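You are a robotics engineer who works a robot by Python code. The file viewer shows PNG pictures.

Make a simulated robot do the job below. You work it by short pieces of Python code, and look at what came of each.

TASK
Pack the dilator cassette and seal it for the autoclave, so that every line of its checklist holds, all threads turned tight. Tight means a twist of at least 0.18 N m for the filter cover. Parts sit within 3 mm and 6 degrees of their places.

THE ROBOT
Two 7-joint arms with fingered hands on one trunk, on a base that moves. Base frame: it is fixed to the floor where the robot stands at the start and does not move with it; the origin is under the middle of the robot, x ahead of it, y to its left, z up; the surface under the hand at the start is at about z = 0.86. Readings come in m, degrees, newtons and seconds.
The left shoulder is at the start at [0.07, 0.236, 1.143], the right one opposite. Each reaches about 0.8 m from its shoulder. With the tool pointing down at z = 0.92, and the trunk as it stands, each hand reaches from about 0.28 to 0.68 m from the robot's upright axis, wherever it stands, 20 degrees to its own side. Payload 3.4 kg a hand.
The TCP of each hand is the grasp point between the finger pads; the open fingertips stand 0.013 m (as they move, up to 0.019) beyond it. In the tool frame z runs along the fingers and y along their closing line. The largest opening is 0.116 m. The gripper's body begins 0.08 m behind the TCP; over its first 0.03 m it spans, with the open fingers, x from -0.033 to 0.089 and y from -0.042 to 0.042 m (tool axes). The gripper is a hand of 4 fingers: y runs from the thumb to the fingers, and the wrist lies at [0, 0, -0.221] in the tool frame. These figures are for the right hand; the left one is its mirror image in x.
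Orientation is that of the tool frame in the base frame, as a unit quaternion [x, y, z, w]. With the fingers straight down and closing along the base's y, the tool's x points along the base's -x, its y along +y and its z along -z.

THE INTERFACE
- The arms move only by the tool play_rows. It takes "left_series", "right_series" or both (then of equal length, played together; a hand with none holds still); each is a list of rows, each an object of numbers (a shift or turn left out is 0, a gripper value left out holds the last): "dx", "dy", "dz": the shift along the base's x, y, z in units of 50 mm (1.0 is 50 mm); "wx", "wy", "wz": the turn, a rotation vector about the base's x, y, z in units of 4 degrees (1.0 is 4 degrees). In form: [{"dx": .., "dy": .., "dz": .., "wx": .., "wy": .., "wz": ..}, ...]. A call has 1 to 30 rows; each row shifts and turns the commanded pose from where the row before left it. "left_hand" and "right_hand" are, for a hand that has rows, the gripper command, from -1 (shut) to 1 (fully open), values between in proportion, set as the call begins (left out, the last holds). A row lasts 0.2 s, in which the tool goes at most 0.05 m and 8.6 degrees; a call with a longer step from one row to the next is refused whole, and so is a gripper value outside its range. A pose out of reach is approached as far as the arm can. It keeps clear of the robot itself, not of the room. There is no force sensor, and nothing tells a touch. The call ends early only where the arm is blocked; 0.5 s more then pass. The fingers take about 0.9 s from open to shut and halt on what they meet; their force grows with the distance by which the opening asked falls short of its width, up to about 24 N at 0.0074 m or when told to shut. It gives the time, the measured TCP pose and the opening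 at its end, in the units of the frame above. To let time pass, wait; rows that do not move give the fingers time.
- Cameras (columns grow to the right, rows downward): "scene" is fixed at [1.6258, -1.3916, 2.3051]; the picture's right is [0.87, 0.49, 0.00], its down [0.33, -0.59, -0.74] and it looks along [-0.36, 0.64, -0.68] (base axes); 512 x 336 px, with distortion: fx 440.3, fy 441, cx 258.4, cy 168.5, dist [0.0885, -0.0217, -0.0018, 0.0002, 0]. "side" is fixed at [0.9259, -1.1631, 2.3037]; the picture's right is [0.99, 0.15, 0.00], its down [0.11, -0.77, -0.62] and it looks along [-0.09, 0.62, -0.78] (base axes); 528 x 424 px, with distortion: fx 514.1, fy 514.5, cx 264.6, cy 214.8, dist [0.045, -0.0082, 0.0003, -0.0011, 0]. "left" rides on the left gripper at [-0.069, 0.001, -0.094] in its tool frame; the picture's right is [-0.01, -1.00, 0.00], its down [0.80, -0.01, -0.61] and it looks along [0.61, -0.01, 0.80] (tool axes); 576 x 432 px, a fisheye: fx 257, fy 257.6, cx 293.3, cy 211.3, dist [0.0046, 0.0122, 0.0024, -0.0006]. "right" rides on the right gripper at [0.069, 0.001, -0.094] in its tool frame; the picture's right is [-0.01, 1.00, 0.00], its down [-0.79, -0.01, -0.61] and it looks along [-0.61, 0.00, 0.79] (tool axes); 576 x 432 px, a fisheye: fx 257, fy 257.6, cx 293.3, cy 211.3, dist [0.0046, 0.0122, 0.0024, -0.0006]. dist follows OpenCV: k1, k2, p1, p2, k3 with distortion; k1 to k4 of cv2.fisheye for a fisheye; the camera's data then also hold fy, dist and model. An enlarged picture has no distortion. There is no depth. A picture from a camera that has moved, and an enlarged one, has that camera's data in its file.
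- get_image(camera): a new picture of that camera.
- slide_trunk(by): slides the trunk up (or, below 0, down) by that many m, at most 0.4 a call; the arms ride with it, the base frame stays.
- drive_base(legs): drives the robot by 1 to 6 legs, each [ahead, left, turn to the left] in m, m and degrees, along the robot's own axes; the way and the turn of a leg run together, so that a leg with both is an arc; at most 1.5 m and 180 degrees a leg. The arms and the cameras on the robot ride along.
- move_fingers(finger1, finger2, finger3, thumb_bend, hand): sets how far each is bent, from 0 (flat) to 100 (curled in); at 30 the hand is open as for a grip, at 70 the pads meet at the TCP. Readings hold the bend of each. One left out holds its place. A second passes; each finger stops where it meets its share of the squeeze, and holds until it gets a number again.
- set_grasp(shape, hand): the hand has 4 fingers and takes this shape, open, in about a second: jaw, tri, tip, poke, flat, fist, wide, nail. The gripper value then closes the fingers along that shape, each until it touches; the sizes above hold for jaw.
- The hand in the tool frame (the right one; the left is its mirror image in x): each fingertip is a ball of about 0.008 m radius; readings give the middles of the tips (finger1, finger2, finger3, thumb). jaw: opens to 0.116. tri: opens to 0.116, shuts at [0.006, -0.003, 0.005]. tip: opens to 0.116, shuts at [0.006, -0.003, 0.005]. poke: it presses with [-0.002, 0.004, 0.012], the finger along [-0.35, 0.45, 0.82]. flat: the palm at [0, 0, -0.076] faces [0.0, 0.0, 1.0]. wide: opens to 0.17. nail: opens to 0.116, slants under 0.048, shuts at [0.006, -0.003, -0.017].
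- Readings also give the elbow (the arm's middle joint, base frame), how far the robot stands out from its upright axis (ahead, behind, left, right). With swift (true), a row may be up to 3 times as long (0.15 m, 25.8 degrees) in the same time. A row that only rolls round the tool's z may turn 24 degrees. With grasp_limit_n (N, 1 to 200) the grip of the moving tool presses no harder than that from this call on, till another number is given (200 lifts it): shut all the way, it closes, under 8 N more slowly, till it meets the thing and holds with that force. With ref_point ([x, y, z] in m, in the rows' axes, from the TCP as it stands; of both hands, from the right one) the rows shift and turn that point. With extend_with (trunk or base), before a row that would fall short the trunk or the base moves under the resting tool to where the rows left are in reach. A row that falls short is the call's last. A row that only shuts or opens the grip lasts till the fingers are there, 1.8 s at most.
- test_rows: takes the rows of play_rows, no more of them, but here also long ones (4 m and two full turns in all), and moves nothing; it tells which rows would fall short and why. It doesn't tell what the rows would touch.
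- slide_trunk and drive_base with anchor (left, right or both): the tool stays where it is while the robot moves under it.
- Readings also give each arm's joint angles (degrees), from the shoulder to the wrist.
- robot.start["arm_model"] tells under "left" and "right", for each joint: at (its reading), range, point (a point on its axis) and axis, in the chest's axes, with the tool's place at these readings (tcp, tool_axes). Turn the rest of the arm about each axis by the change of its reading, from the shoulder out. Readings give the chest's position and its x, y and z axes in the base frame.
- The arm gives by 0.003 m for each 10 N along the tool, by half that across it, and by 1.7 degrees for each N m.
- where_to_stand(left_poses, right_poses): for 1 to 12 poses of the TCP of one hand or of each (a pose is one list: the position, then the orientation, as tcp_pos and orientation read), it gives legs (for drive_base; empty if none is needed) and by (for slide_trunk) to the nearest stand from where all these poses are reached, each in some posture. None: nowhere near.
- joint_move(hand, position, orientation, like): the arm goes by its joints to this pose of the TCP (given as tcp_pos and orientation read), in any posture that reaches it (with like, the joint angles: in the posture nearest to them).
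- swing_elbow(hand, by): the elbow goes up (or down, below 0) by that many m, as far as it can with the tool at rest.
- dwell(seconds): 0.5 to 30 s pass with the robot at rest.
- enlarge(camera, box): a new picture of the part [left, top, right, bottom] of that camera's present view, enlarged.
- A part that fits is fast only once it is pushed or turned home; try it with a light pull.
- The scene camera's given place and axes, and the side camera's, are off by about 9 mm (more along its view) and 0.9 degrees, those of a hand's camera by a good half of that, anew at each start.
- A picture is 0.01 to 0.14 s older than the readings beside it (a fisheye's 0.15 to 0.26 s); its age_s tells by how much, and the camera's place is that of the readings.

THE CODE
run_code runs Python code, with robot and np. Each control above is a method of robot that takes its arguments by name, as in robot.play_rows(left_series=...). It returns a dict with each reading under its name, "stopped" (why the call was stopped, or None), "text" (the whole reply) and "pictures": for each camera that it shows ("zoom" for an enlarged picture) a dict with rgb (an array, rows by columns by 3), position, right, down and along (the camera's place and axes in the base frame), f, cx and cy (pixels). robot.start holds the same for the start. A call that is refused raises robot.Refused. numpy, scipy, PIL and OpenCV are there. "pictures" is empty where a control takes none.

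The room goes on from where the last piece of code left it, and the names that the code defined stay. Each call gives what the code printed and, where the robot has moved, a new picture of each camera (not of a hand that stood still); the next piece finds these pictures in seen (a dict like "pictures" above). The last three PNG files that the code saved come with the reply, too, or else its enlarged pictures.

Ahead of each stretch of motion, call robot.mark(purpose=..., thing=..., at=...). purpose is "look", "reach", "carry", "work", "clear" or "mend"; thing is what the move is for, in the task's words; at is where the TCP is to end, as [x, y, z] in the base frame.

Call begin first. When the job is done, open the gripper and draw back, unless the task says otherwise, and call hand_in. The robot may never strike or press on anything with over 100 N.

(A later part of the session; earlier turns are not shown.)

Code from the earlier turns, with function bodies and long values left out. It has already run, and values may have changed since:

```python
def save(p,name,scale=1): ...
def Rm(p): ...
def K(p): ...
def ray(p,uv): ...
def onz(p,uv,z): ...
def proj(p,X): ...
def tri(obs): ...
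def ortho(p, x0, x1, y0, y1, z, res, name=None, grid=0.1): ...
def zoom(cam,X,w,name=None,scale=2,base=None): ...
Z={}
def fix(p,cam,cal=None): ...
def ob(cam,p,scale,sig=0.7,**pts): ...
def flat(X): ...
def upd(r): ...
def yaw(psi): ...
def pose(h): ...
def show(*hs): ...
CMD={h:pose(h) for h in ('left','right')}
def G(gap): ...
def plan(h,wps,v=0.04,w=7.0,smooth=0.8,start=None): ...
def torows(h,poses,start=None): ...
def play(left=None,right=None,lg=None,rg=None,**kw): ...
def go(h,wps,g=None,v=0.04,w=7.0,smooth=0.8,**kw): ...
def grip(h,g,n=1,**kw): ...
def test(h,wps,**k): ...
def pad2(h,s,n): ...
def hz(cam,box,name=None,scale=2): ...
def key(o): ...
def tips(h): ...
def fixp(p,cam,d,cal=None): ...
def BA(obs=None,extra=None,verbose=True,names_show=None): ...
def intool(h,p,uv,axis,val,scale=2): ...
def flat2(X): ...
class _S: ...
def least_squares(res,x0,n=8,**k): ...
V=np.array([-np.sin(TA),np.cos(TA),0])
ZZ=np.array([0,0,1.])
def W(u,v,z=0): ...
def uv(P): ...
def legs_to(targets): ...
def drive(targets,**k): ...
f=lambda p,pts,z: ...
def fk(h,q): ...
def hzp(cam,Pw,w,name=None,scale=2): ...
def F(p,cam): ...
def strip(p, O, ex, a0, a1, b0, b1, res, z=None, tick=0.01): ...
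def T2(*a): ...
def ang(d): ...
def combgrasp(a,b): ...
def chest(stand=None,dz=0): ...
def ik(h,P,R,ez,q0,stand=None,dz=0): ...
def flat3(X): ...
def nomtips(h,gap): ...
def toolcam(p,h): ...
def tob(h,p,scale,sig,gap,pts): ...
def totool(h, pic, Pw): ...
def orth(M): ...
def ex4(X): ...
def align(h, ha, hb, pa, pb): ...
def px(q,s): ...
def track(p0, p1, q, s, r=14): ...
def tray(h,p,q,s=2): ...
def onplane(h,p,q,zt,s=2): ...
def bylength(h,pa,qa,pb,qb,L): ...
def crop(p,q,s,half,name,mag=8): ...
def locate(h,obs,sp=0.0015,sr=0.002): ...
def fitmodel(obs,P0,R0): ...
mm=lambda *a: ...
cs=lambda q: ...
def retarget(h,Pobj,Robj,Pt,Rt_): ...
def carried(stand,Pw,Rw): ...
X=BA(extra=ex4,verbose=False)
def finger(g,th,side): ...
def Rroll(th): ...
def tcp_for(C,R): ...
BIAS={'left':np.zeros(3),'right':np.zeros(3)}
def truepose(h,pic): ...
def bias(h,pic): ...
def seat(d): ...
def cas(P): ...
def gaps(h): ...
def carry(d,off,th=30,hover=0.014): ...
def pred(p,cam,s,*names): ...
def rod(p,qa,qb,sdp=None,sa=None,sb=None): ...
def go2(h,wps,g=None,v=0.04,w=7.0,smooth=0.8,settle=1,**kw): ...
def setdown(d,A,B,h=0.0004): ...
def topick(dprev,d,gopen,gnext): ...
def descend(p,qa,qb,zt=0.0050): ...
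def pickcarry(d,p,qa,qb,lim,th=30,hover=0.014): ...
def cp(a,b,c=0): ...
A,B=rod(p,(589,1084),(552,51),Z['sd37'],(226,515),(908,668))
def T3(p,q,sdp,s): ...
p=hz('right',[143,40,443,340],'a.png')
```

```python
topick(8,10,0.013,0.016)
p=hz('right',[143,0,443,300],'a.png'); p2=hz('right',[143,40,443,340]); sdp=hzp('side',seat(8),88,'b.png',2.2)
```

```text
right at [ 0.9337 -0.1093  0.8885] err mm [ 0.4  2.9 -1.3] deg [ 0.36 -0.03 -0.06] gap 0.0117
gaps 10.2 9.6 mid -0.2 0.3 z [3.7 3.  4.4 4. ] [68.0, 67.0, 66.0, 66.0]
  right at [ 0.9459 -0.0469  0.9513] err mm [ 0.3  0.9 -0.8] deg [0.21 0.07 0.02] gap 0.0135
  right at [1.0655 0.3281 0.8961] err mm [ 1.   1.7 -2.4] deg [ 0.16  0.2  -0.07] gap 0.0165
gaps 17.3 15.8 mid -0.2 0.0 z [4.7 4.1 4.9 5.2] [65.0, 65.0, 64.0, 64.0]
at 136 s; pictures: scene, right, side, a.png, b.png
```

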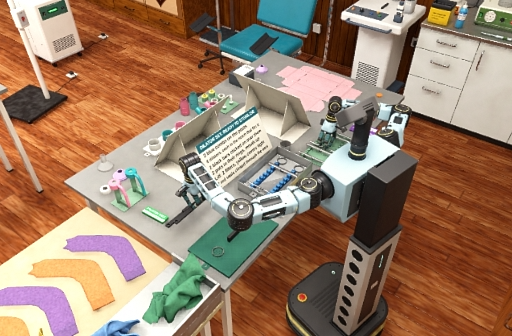

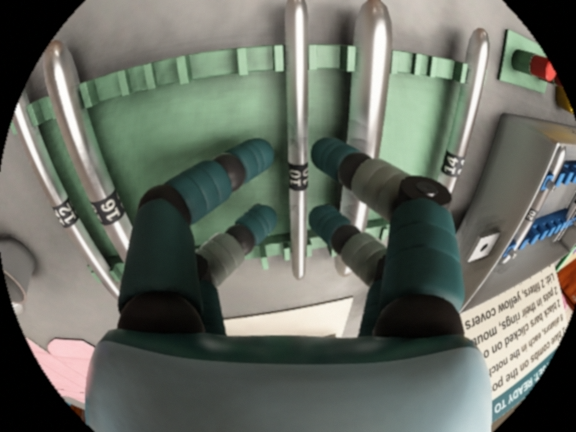

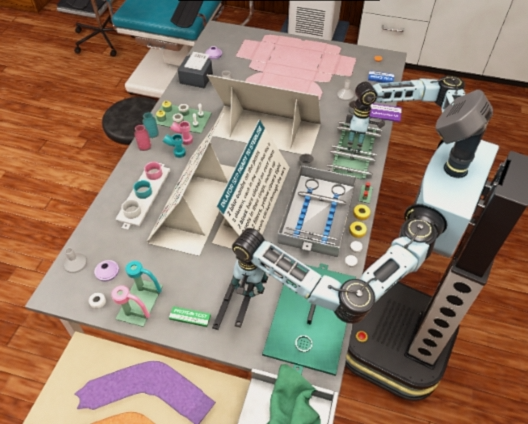

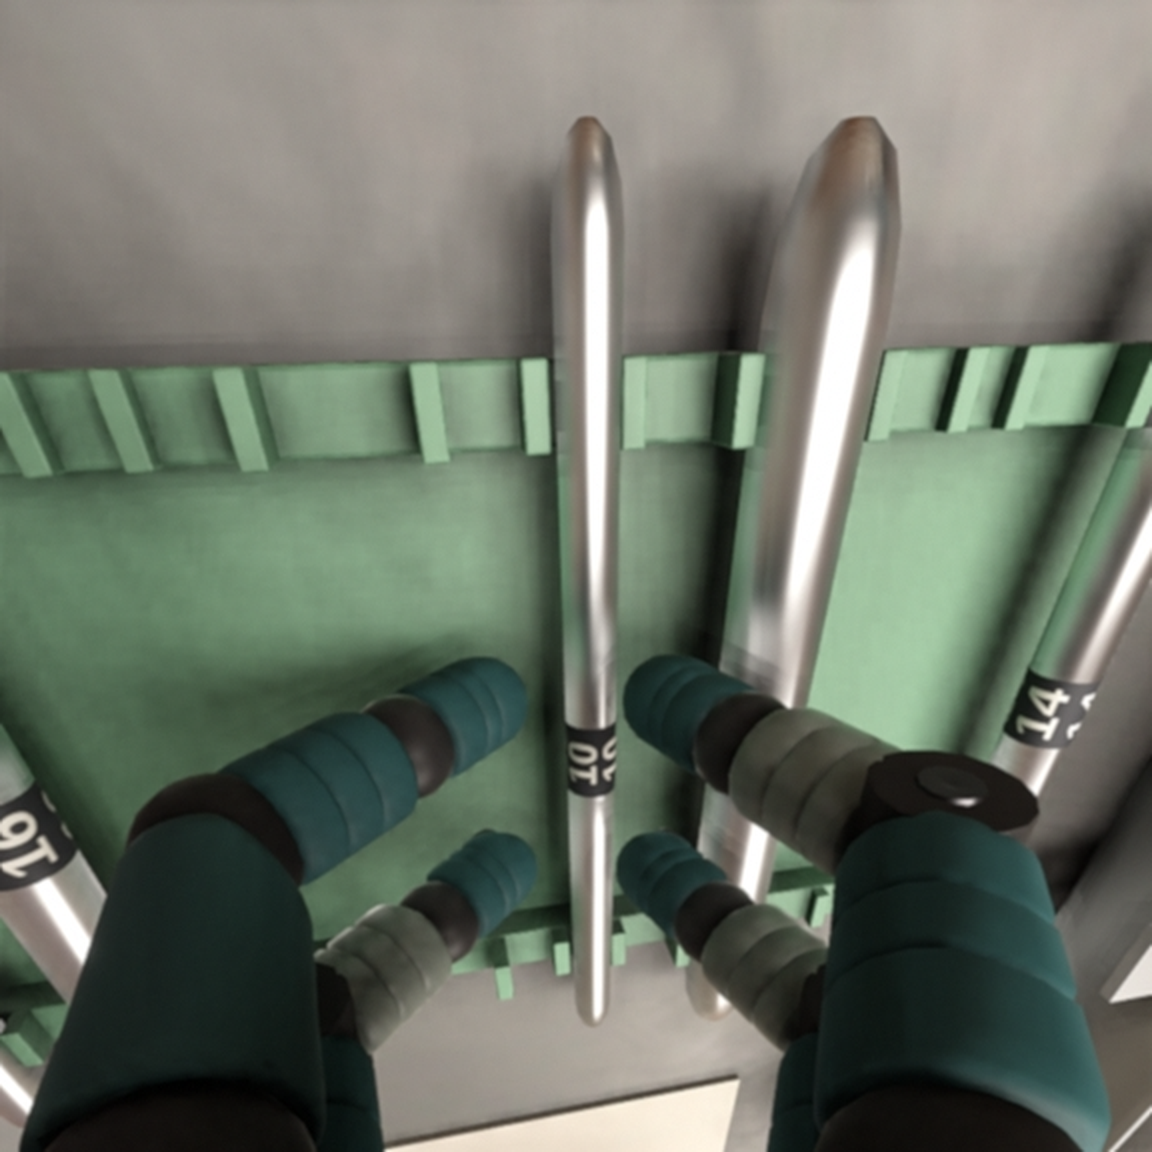

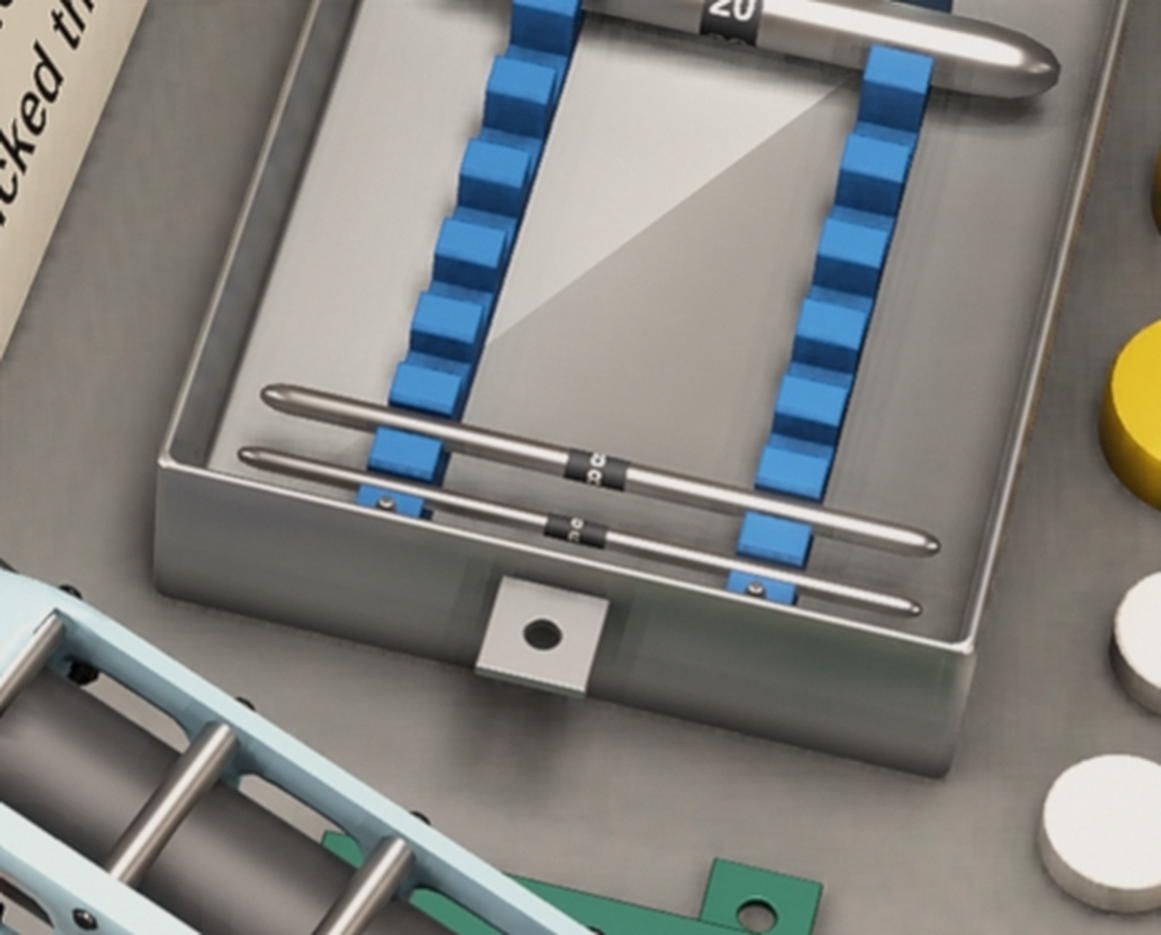

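```python
descend(p,(592,1024),(588,118)); gaps('right')
p=hz('right',[143,0,443,300],'a.png')
```

```text
rod in tool [-0.0896  0.0032  0.0205] [0.0894 0.0025 0.0205]
  right at [1.0644 0.322  0.8823] err mm [ 0.7  1.3 -1.6] deg [ 0.15  0.09 -0.05] gap 0.0165
gaps 17.3 15.8 mid -0.2 0.0 z [4.7 4.1 4.9 5.2] [65.0, 65.0, 64.0, 64.0]
at 137 s; pictures: scene, right, side, a.png
```

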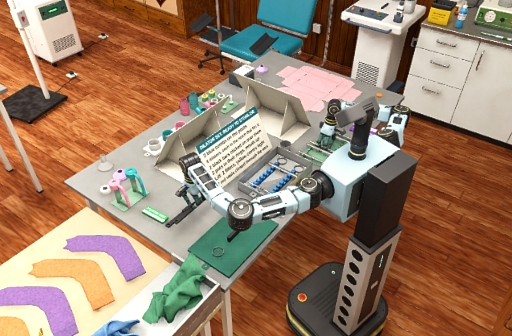

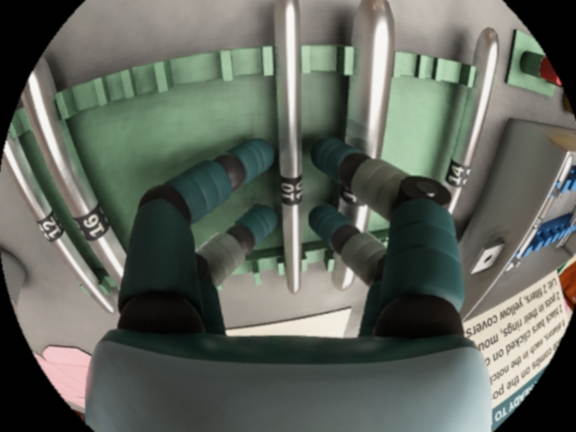

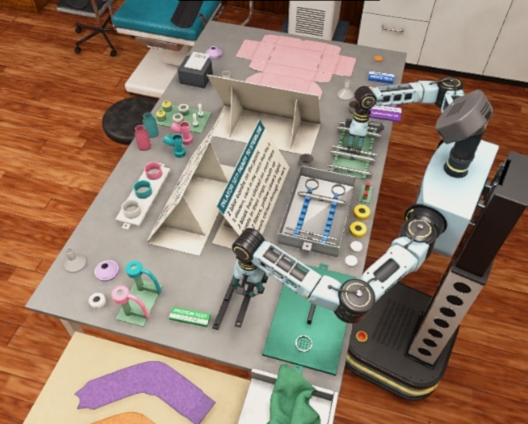

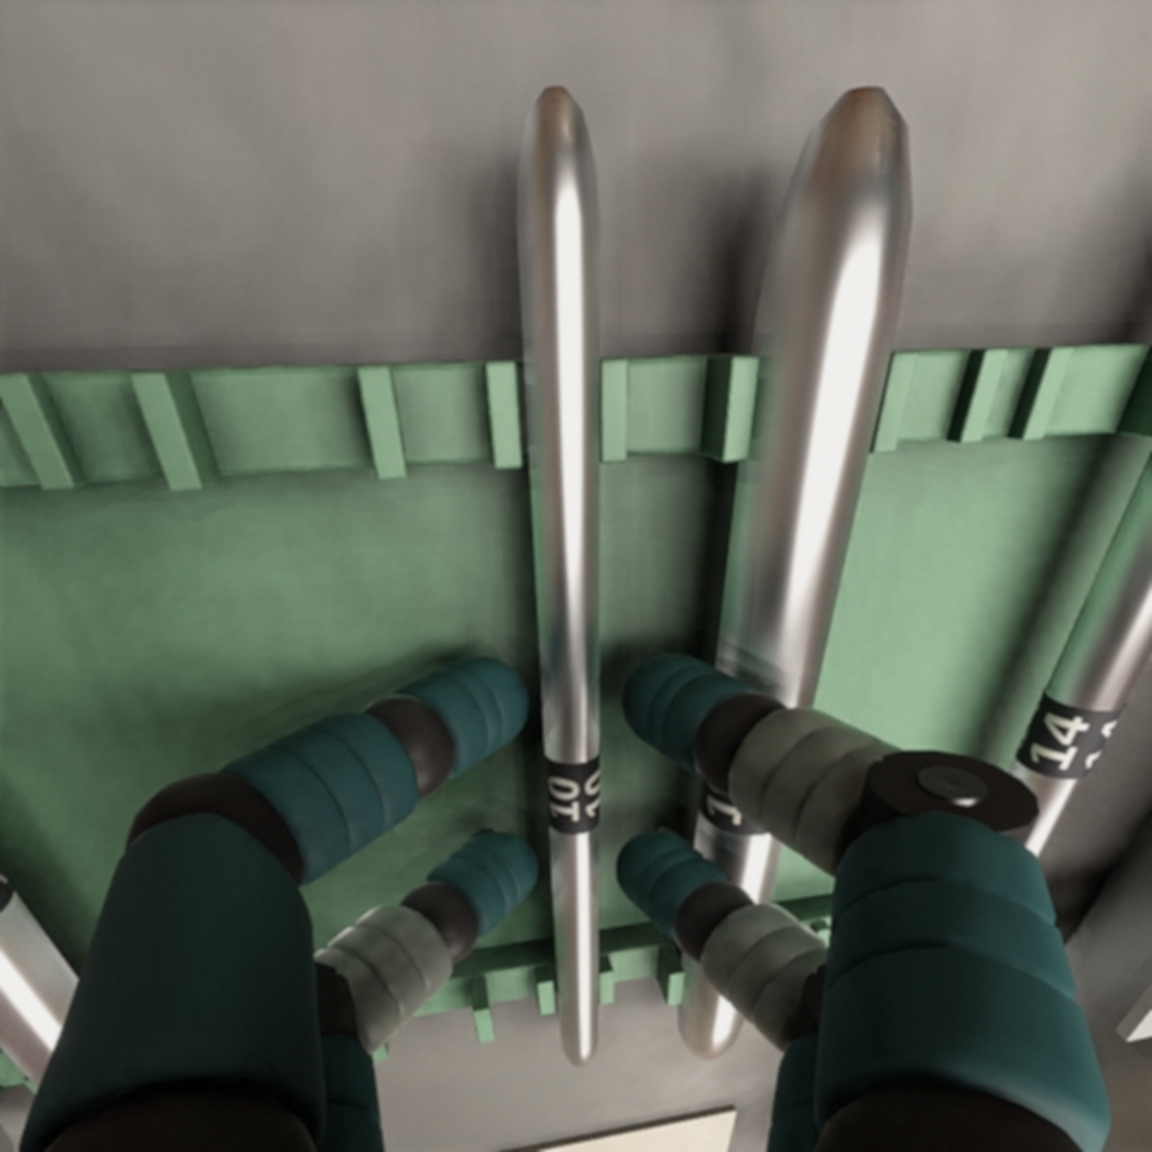

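```python
ok=pickcarry(10,p,(580,1064),(555,88),7)
p=hz('right',[143,0,443,300],'a.png'); sdp=hzp('side',seat(10),88,'b.png',2.2)
```

```text
rod in tool [-0.3 -0.7  7.3]
  right at [1.0653 0.3206 0.8813] err mm [ 1.7  0.4 -0.4] deg [ 0.16  0.2  -0.07] gap 0.0165
  right at [1.0645 0.3218 0.8808] err mm [ 0.9  1.6 -0.9] deg [ 0.16  0.2  -0.07] gap 0.0074
gaps 5.5 5.5 mid -0.4 -0.7 z [3.7 3.8 4.7 3.8] [69.0, 69.0, 68.0, 67.0]
every row is in reach
right fingertips at the last pose, as now bent (base frame): [[0.957, -0.099, 0.904], [0.919, -0.094, 0.904], [0.921, -0.076, 0.893], [0.959, -0.081, 0.893]]
  right at [ 0.9402 -0.0861  0.9024] err mm [ 2.1  0.6 -0.2] deg [ 0.36 -0.13 -0.28] gap 0.0071
gaps 5.5 5.5 mid -0.4 -0.7 z [3.7 3.8 4.7 3.8] [69.0, 69.0, 68.0, 67.0]
at 143 s; pictures: scene, right, side, a.png, b.png
```

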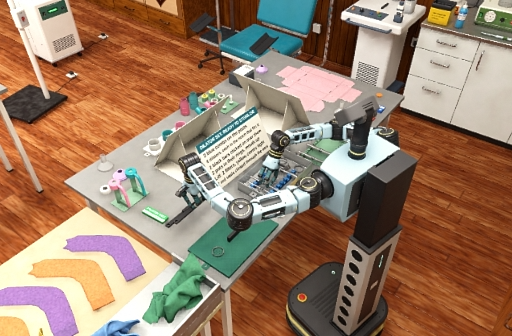

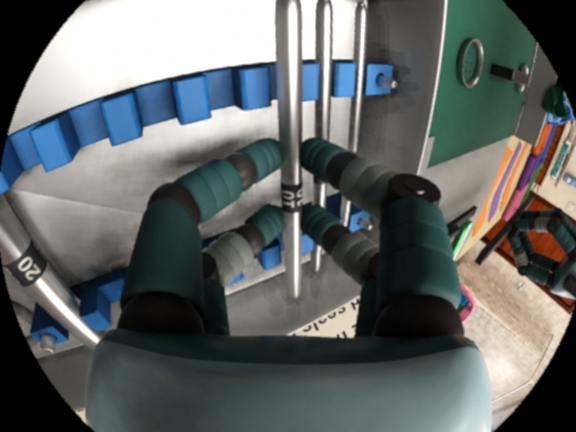

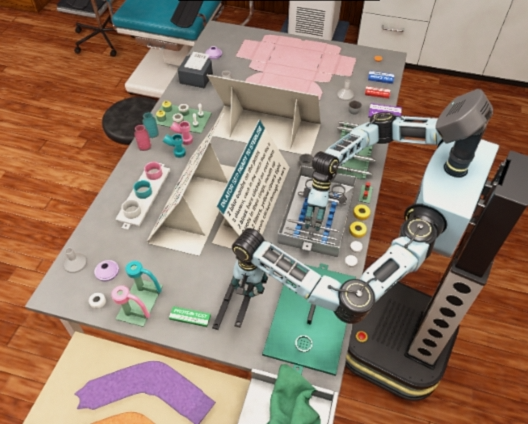

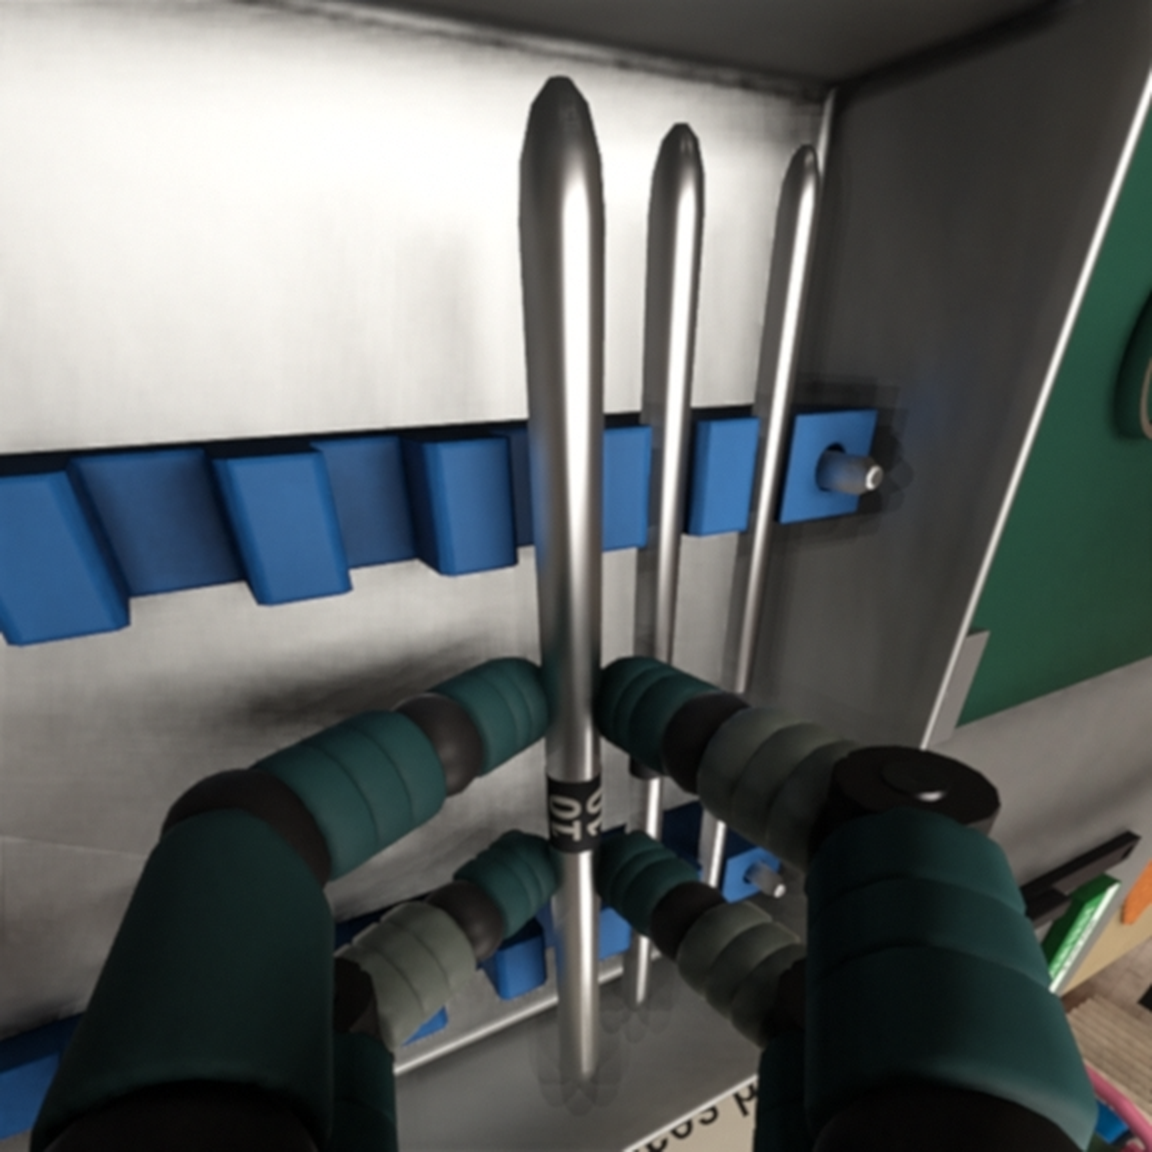

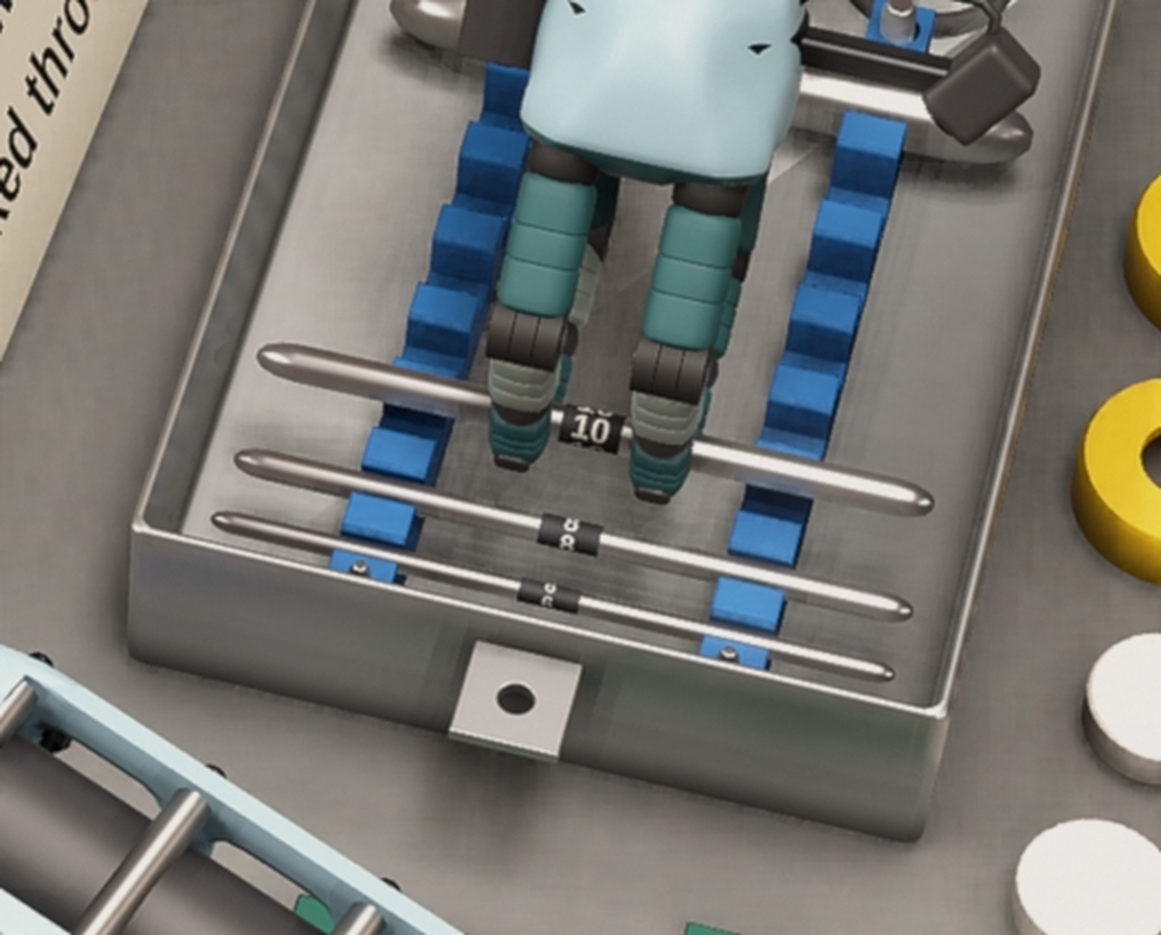

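```python
locate('right',[(p,(873,477),2,X['p2a']),(p,(778,889),2,X['p1a'])]); bias('right',p)
A,B=rod(p,(581,1083),(560,78),sdp,(259,354),(933,502))
for nm,qa,qb,sa,sb in [(8,(639,1010),(683,125),(236,459),(912,611))]:
    rod(p,qa,qb,sdp,sa,sb)
```

```text
located [-0.01  0.03  0.03] [-0.2 -0.7  0.6] res px [-0.2 -0.   0.4  0.1]
true-cmd (u,v,z) mm [0.1 2.4 1.6] rot [ 0.35  0.06 -0.34]
hand only [-89.9 -50.7  11.3] [ 89.1 -51.3  10.9] tool [-0.8 -0.3  1.8]
with side [-90.  -51.4  10.6] [ 89.  -51.2  11.1] [ 0.5 -1.5 -0.   0.1 -0.2 -1.8  0.2  0.   0.1 -0.3]
hand only [-89.2 -77.3  -0.7] [ 89.8 -76.5  -2. ] tool [ 0.1 16.1 25.4]
with side [-89.1 -77.9  -1.5] [ 89.9 -76.7  -2.3] [ 0.2 -1.4  0.  -0.1 -0.6 -1.1 -0.1 -0.1 -0.   0.4]
at 143 s; pictures: none, as the robot has not moved
```

```python
robot.mark(purpose='carry',thing='dilator 10',at=[float(x) for x in seat(10)])
T=setdown(10,A,B,0.0035); gaps('right')
p=hz('right',[143,0,443,300],'a.png'); sdp=hzp('side',seat(10),88,'b.png',2.2)
```

```text
correction [  0.5  -3.  -13.1] -0.05
  right at [ 0.9391 -0.0886  0.89  ] err mm [0.9 1.2 0.4] deg [ 0.36 -0.13 -0.28] gap 0.0071
gaps 5.5 5.5 mid -0.4 -0.7 z [3.7 3.8 4.7 3.8] [69.0, 69.0, 68.0, 67.0]
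at 144 s; pictures: scene, right, side, a.png, b.png
```

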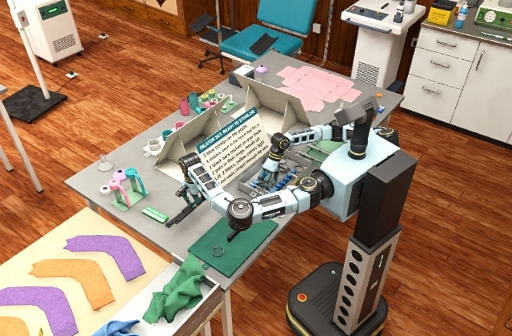

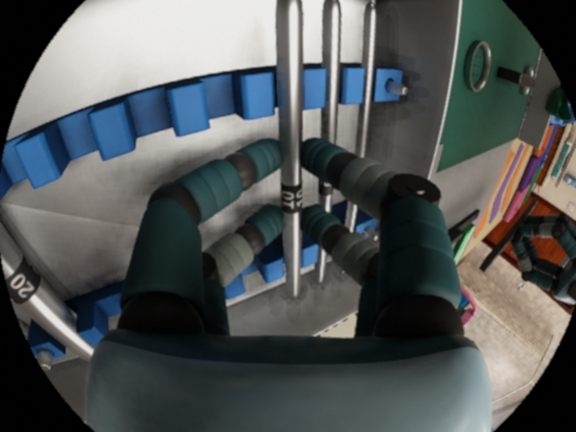

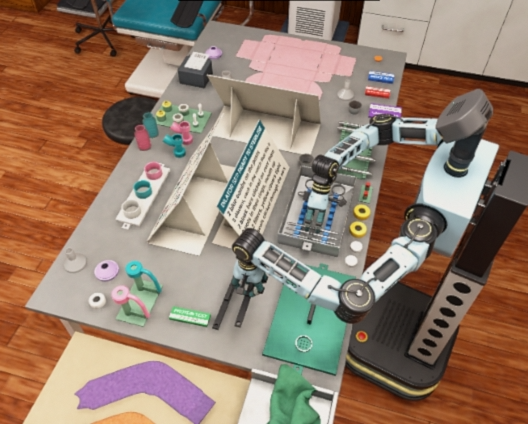

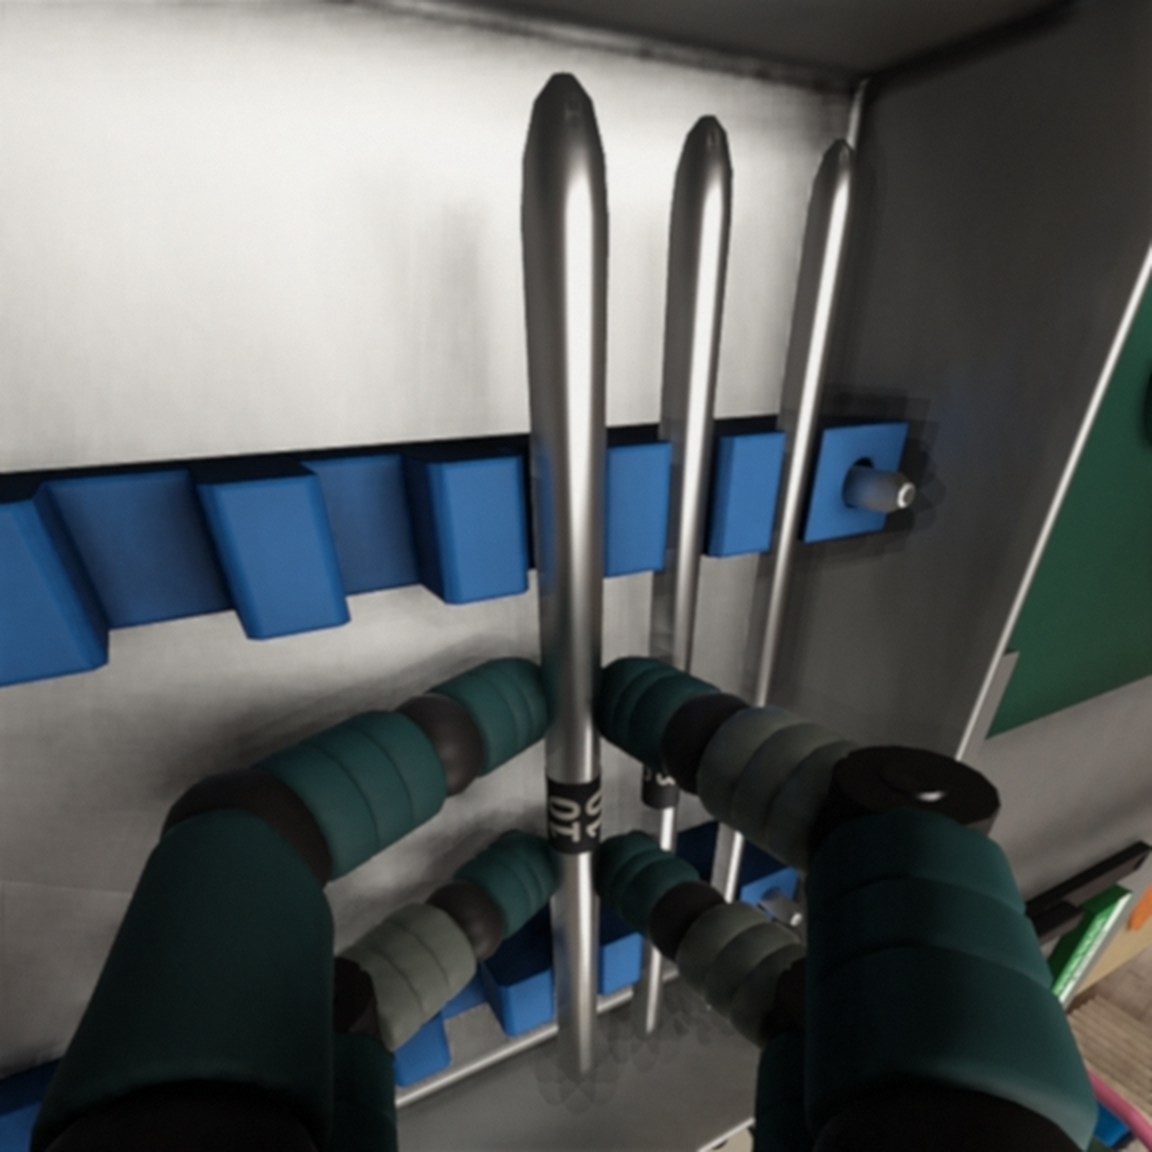

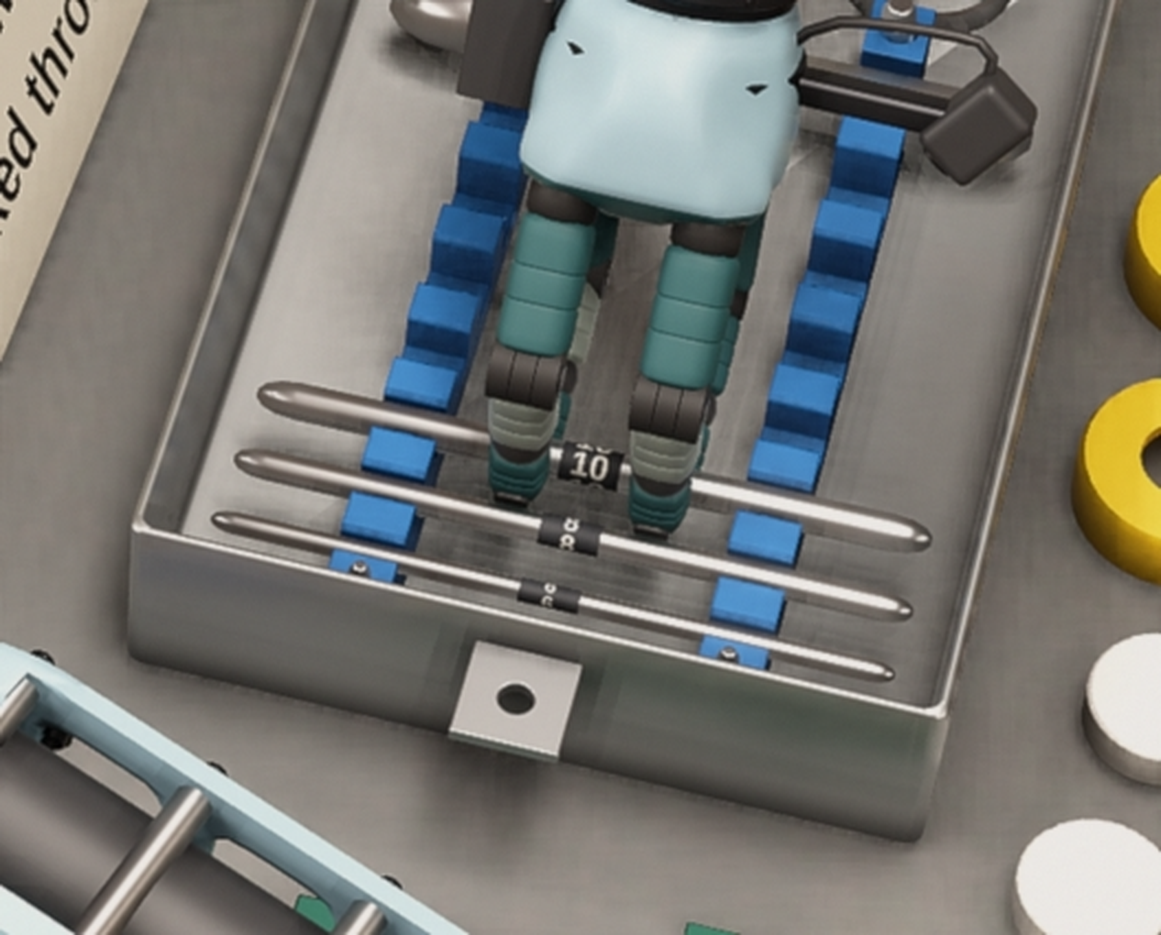

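```python
BIAS['right']=V*0.0036+ZZ*0.002
topick(10,12,0.015,0.018)
p=hz('right',[143,0,443,300],'a.png'); sdp=hzp('side',seat(10),88,'b.png',2.2)
```

```text
right at [ 0.9384 -0.0892  0.8897] err mm [0.2 0.6 0.1] deg [ 0.36 -0.13 -0.28] gap 0.0149
gaps 13.2 12.3 mid -0.5 -1.2 z [3.6 3.9 5.1 4.4] [67.0, 67.0, 65.0, 65.0]
  right at [1.0855 0.4693 0.899 ] err mm [ 1.6  1.9 -0.7] deg [ 0.11 -0.   -0.03] gap 0.0143
gaps 14.7 13.8 mid 0.2 -0.5 z [5.  4.6 5.1 4.4] [65.0, 65.0, 65.0, 65.0]
at 150 s; pictures: scene, right, side, a.png, b.png
```

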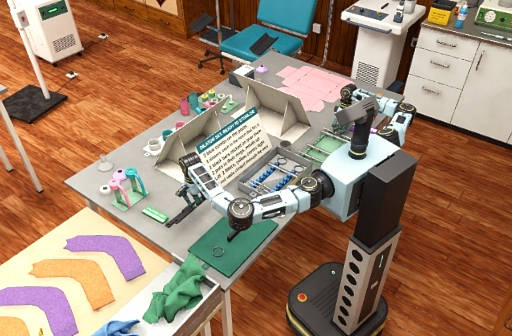

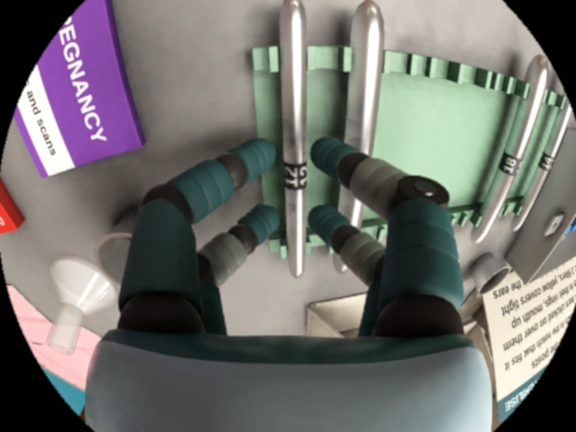

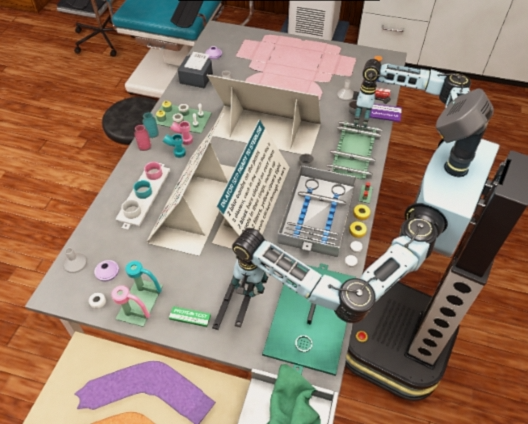

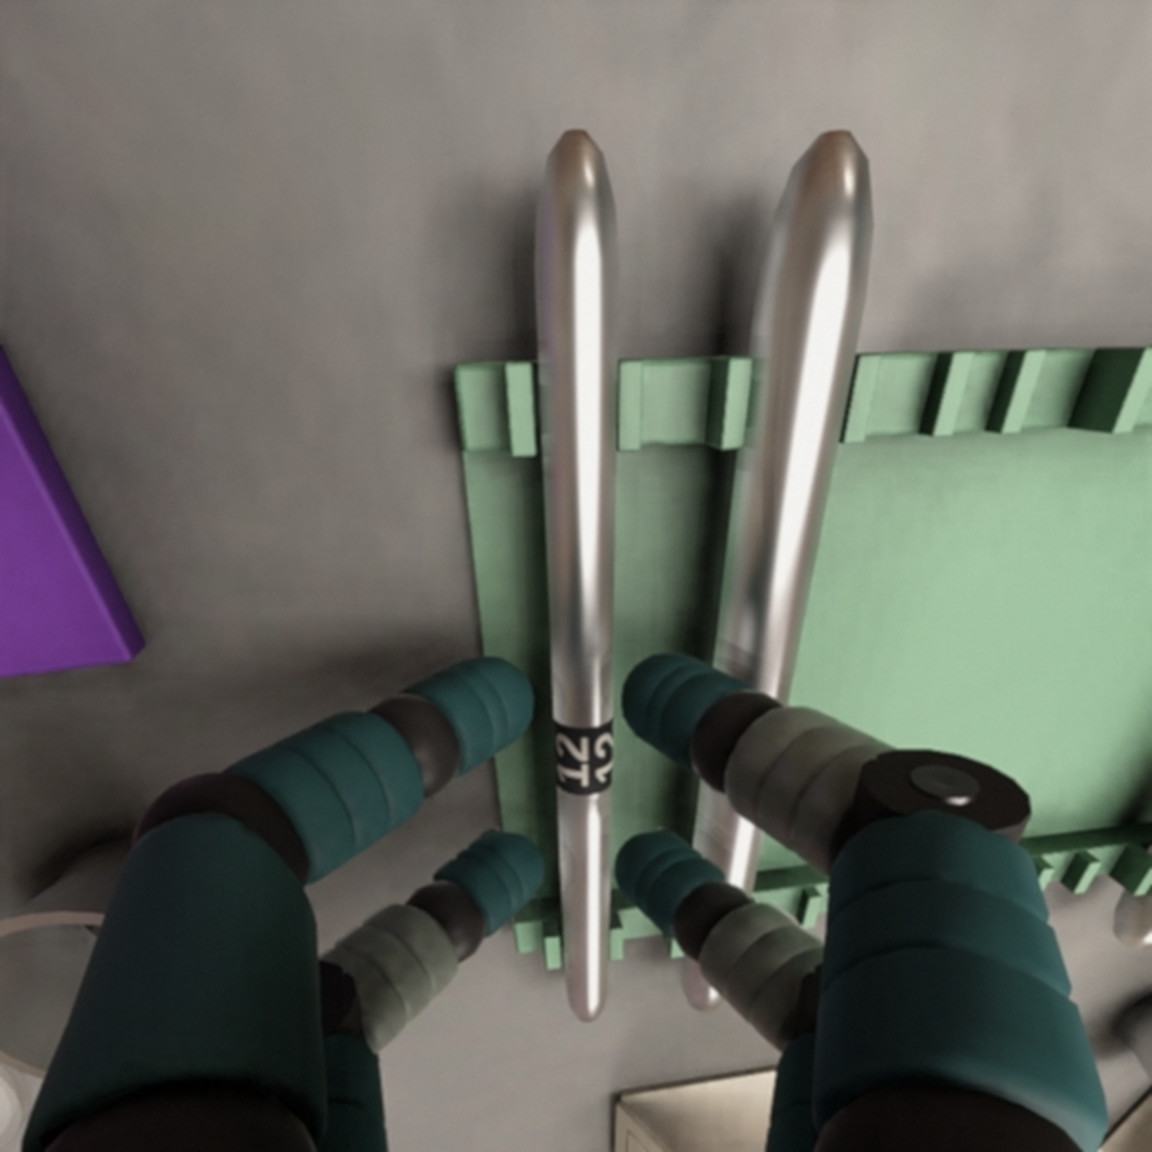

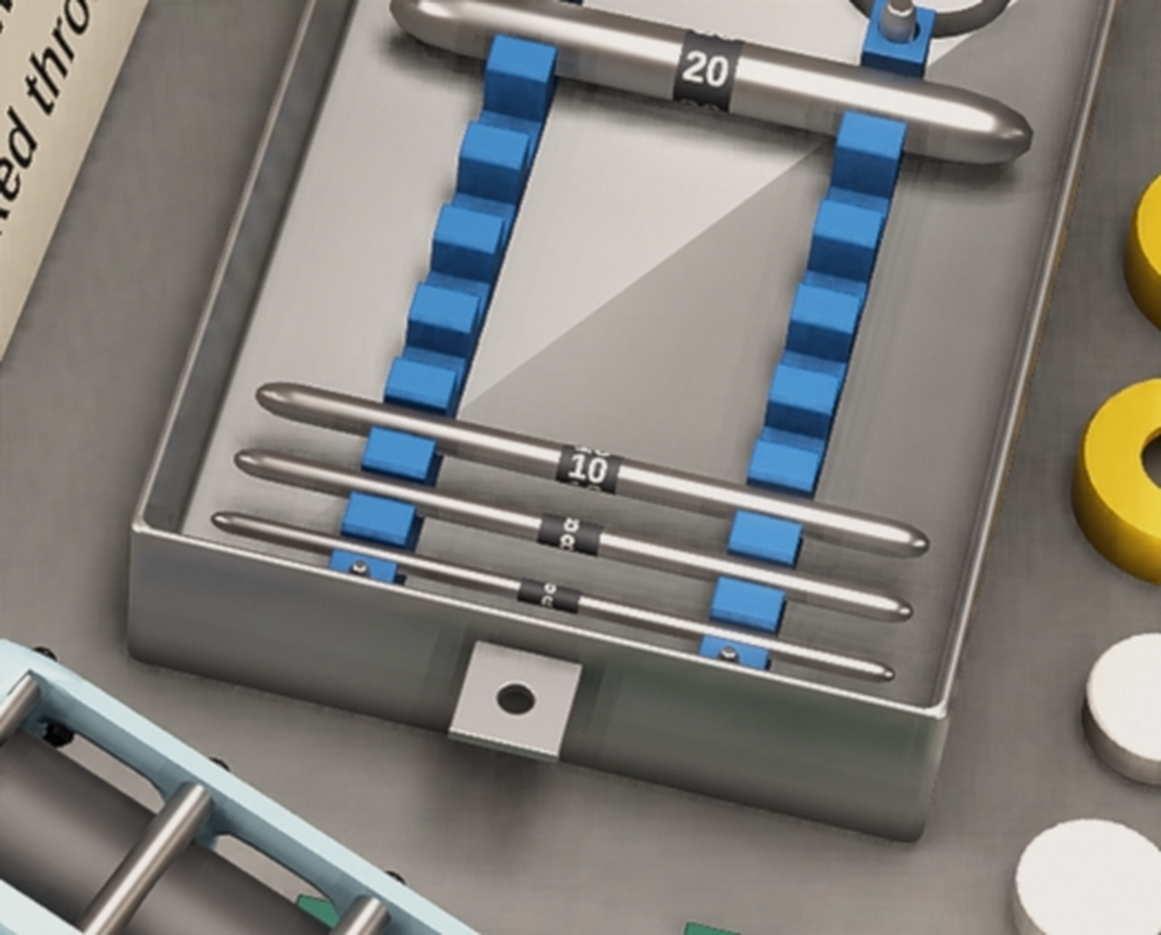

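```python
def descend(p,qa,qb,zt=0.0042,g=None):
    a,b=bylength('right',p,qa,p,qb,0.179); m=(a+b)/2; print('rod in tool',a,b)
    P,R=CMD['right']; T=P+R.apply([m[0],m[1]-0.0002,m[2]-zt])
    go2('right',[(T,None,0.009)],smooth=0.5,g=g)
descend(p,(586,1020),(575,131),g=G(0.019)); gaps('right')
p=hz('right',[143,0,443,300],'a.png')
```

```text
rod in tool [-0.0903  0.0014  0.0225] [0.0887 0.0009 0.0225]
  right at [1.0841 0.4631 0.8814] err mm [ 1.6 -0.3 -0.4] deg [ 0.11 -0.   -0.03] gap 0.0186
gaps 18.4 18.8 mid -0.2 -0.3 z [4.8 5.  4.5 5.1] [63.0, 64.0, 63.0, 63.0]
at 151 s; pictures: scene, right, side, a.png
```

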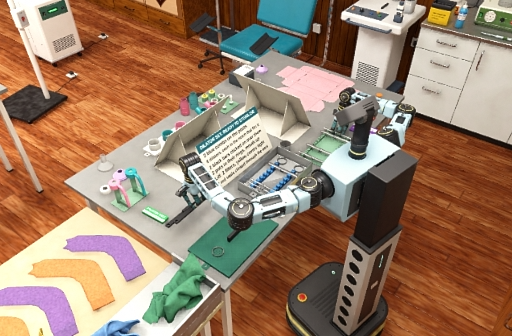

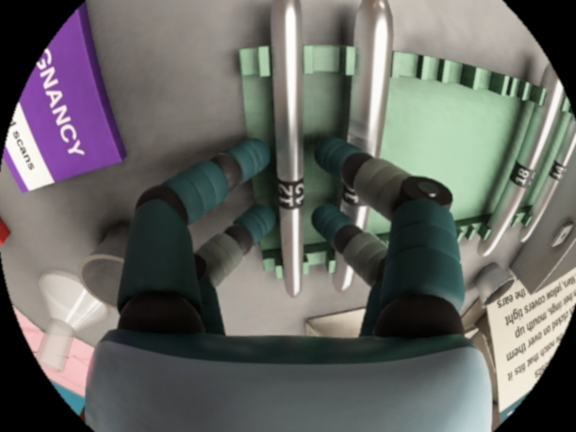

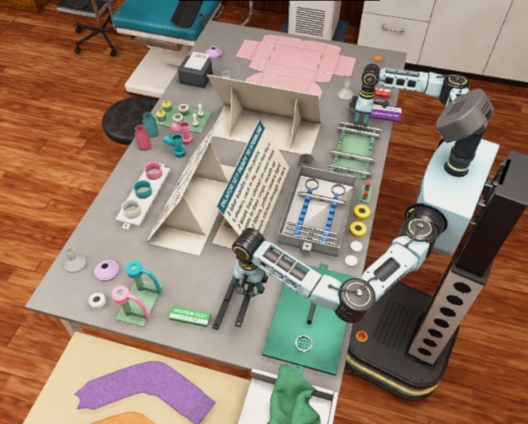

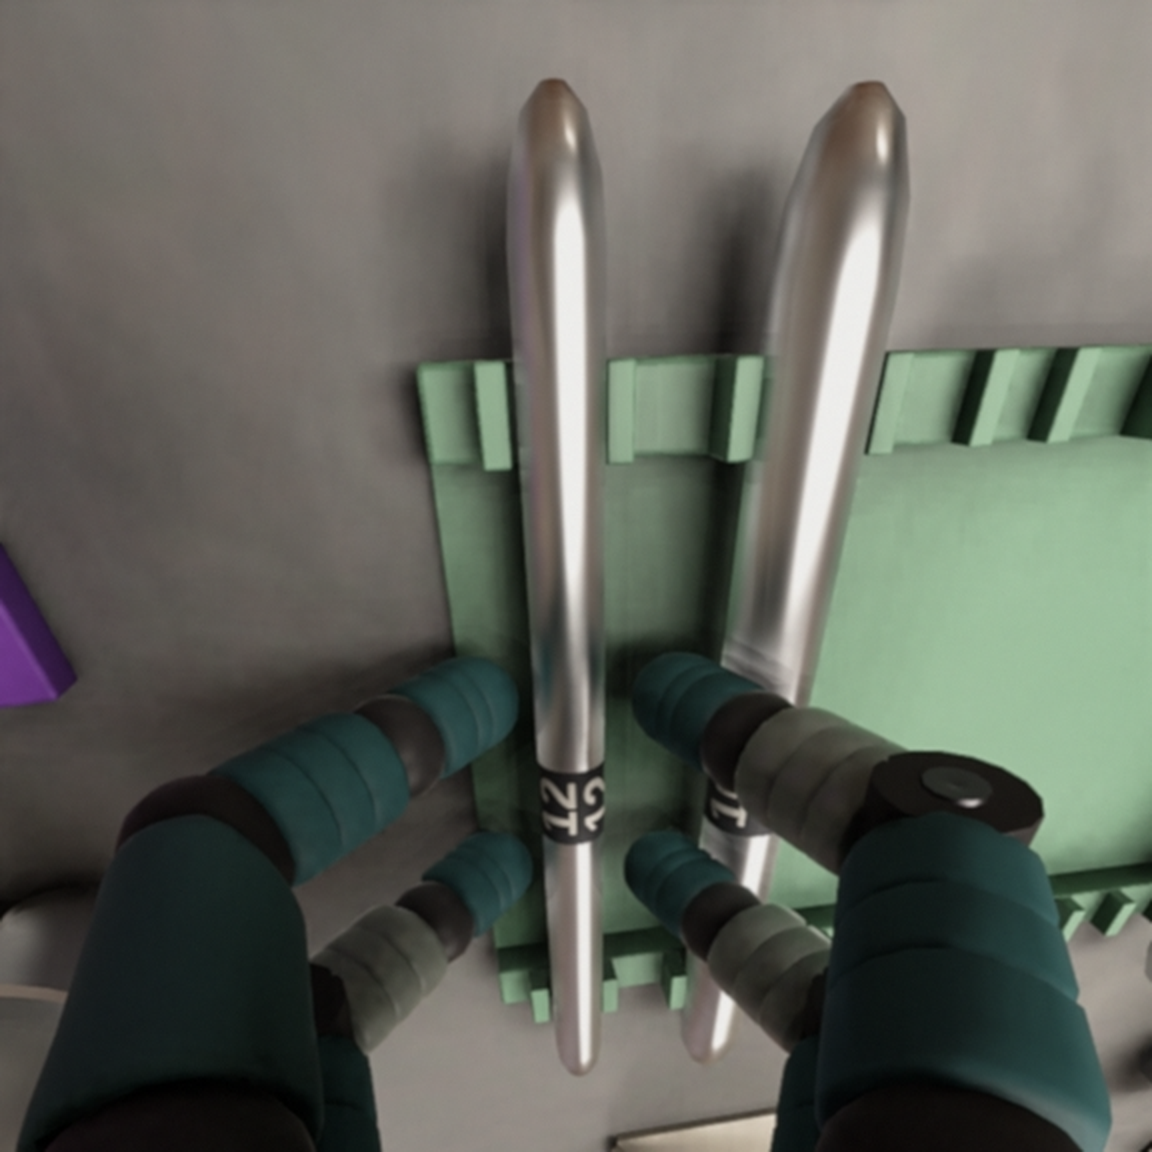

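```python
Z['pB_r1']=hz('right',[60,205,180,325]); Z['pA_r1']=hz('right',[450,240,530,320])
ok=pickcarry(12,p,(578,1075),(552,80),8)
p=hz('right',[143,0,443,300],'a.png'); sdp=hzp('side',seat(12),88,'b.png',2.2)
```

```text
rod in tool [-0.5 -1.1  4. ]
  right at [1.0833 0.465  0.88  ] err mm [ 0.8  1.6 -1.8] deg [ 0.11 -0.   -0.03] gap 0.0082
gaps 6.2 6.1 mid -0.3 -0.5 z [4.4 4.1 5.1 3.7] [68.0, 68.0, 67.0, 67.0]
every row is in reach
right fingertips at the last pose, as now bent (base frame): [[0.96, -0.078, 0.903], [0.922, -0.072, 0.904], [0.925, -0.053, 0.892], [0.962, -0.058, 0.893]]
  right at [ 0.9401 -0.0644  0.9027] err mm [-1.1  0.  -0. ] deg [ 0.26  0.05 -0.09] gap 0.0085
gaps 6.2 6.1 mid -0.3 -0.5 z [4.4 4.1 5.1 3.7] [68.0, 68.0, 68.0, 67.0]
at 156 s; pictures: scene, right, side, a.png, b.png
```

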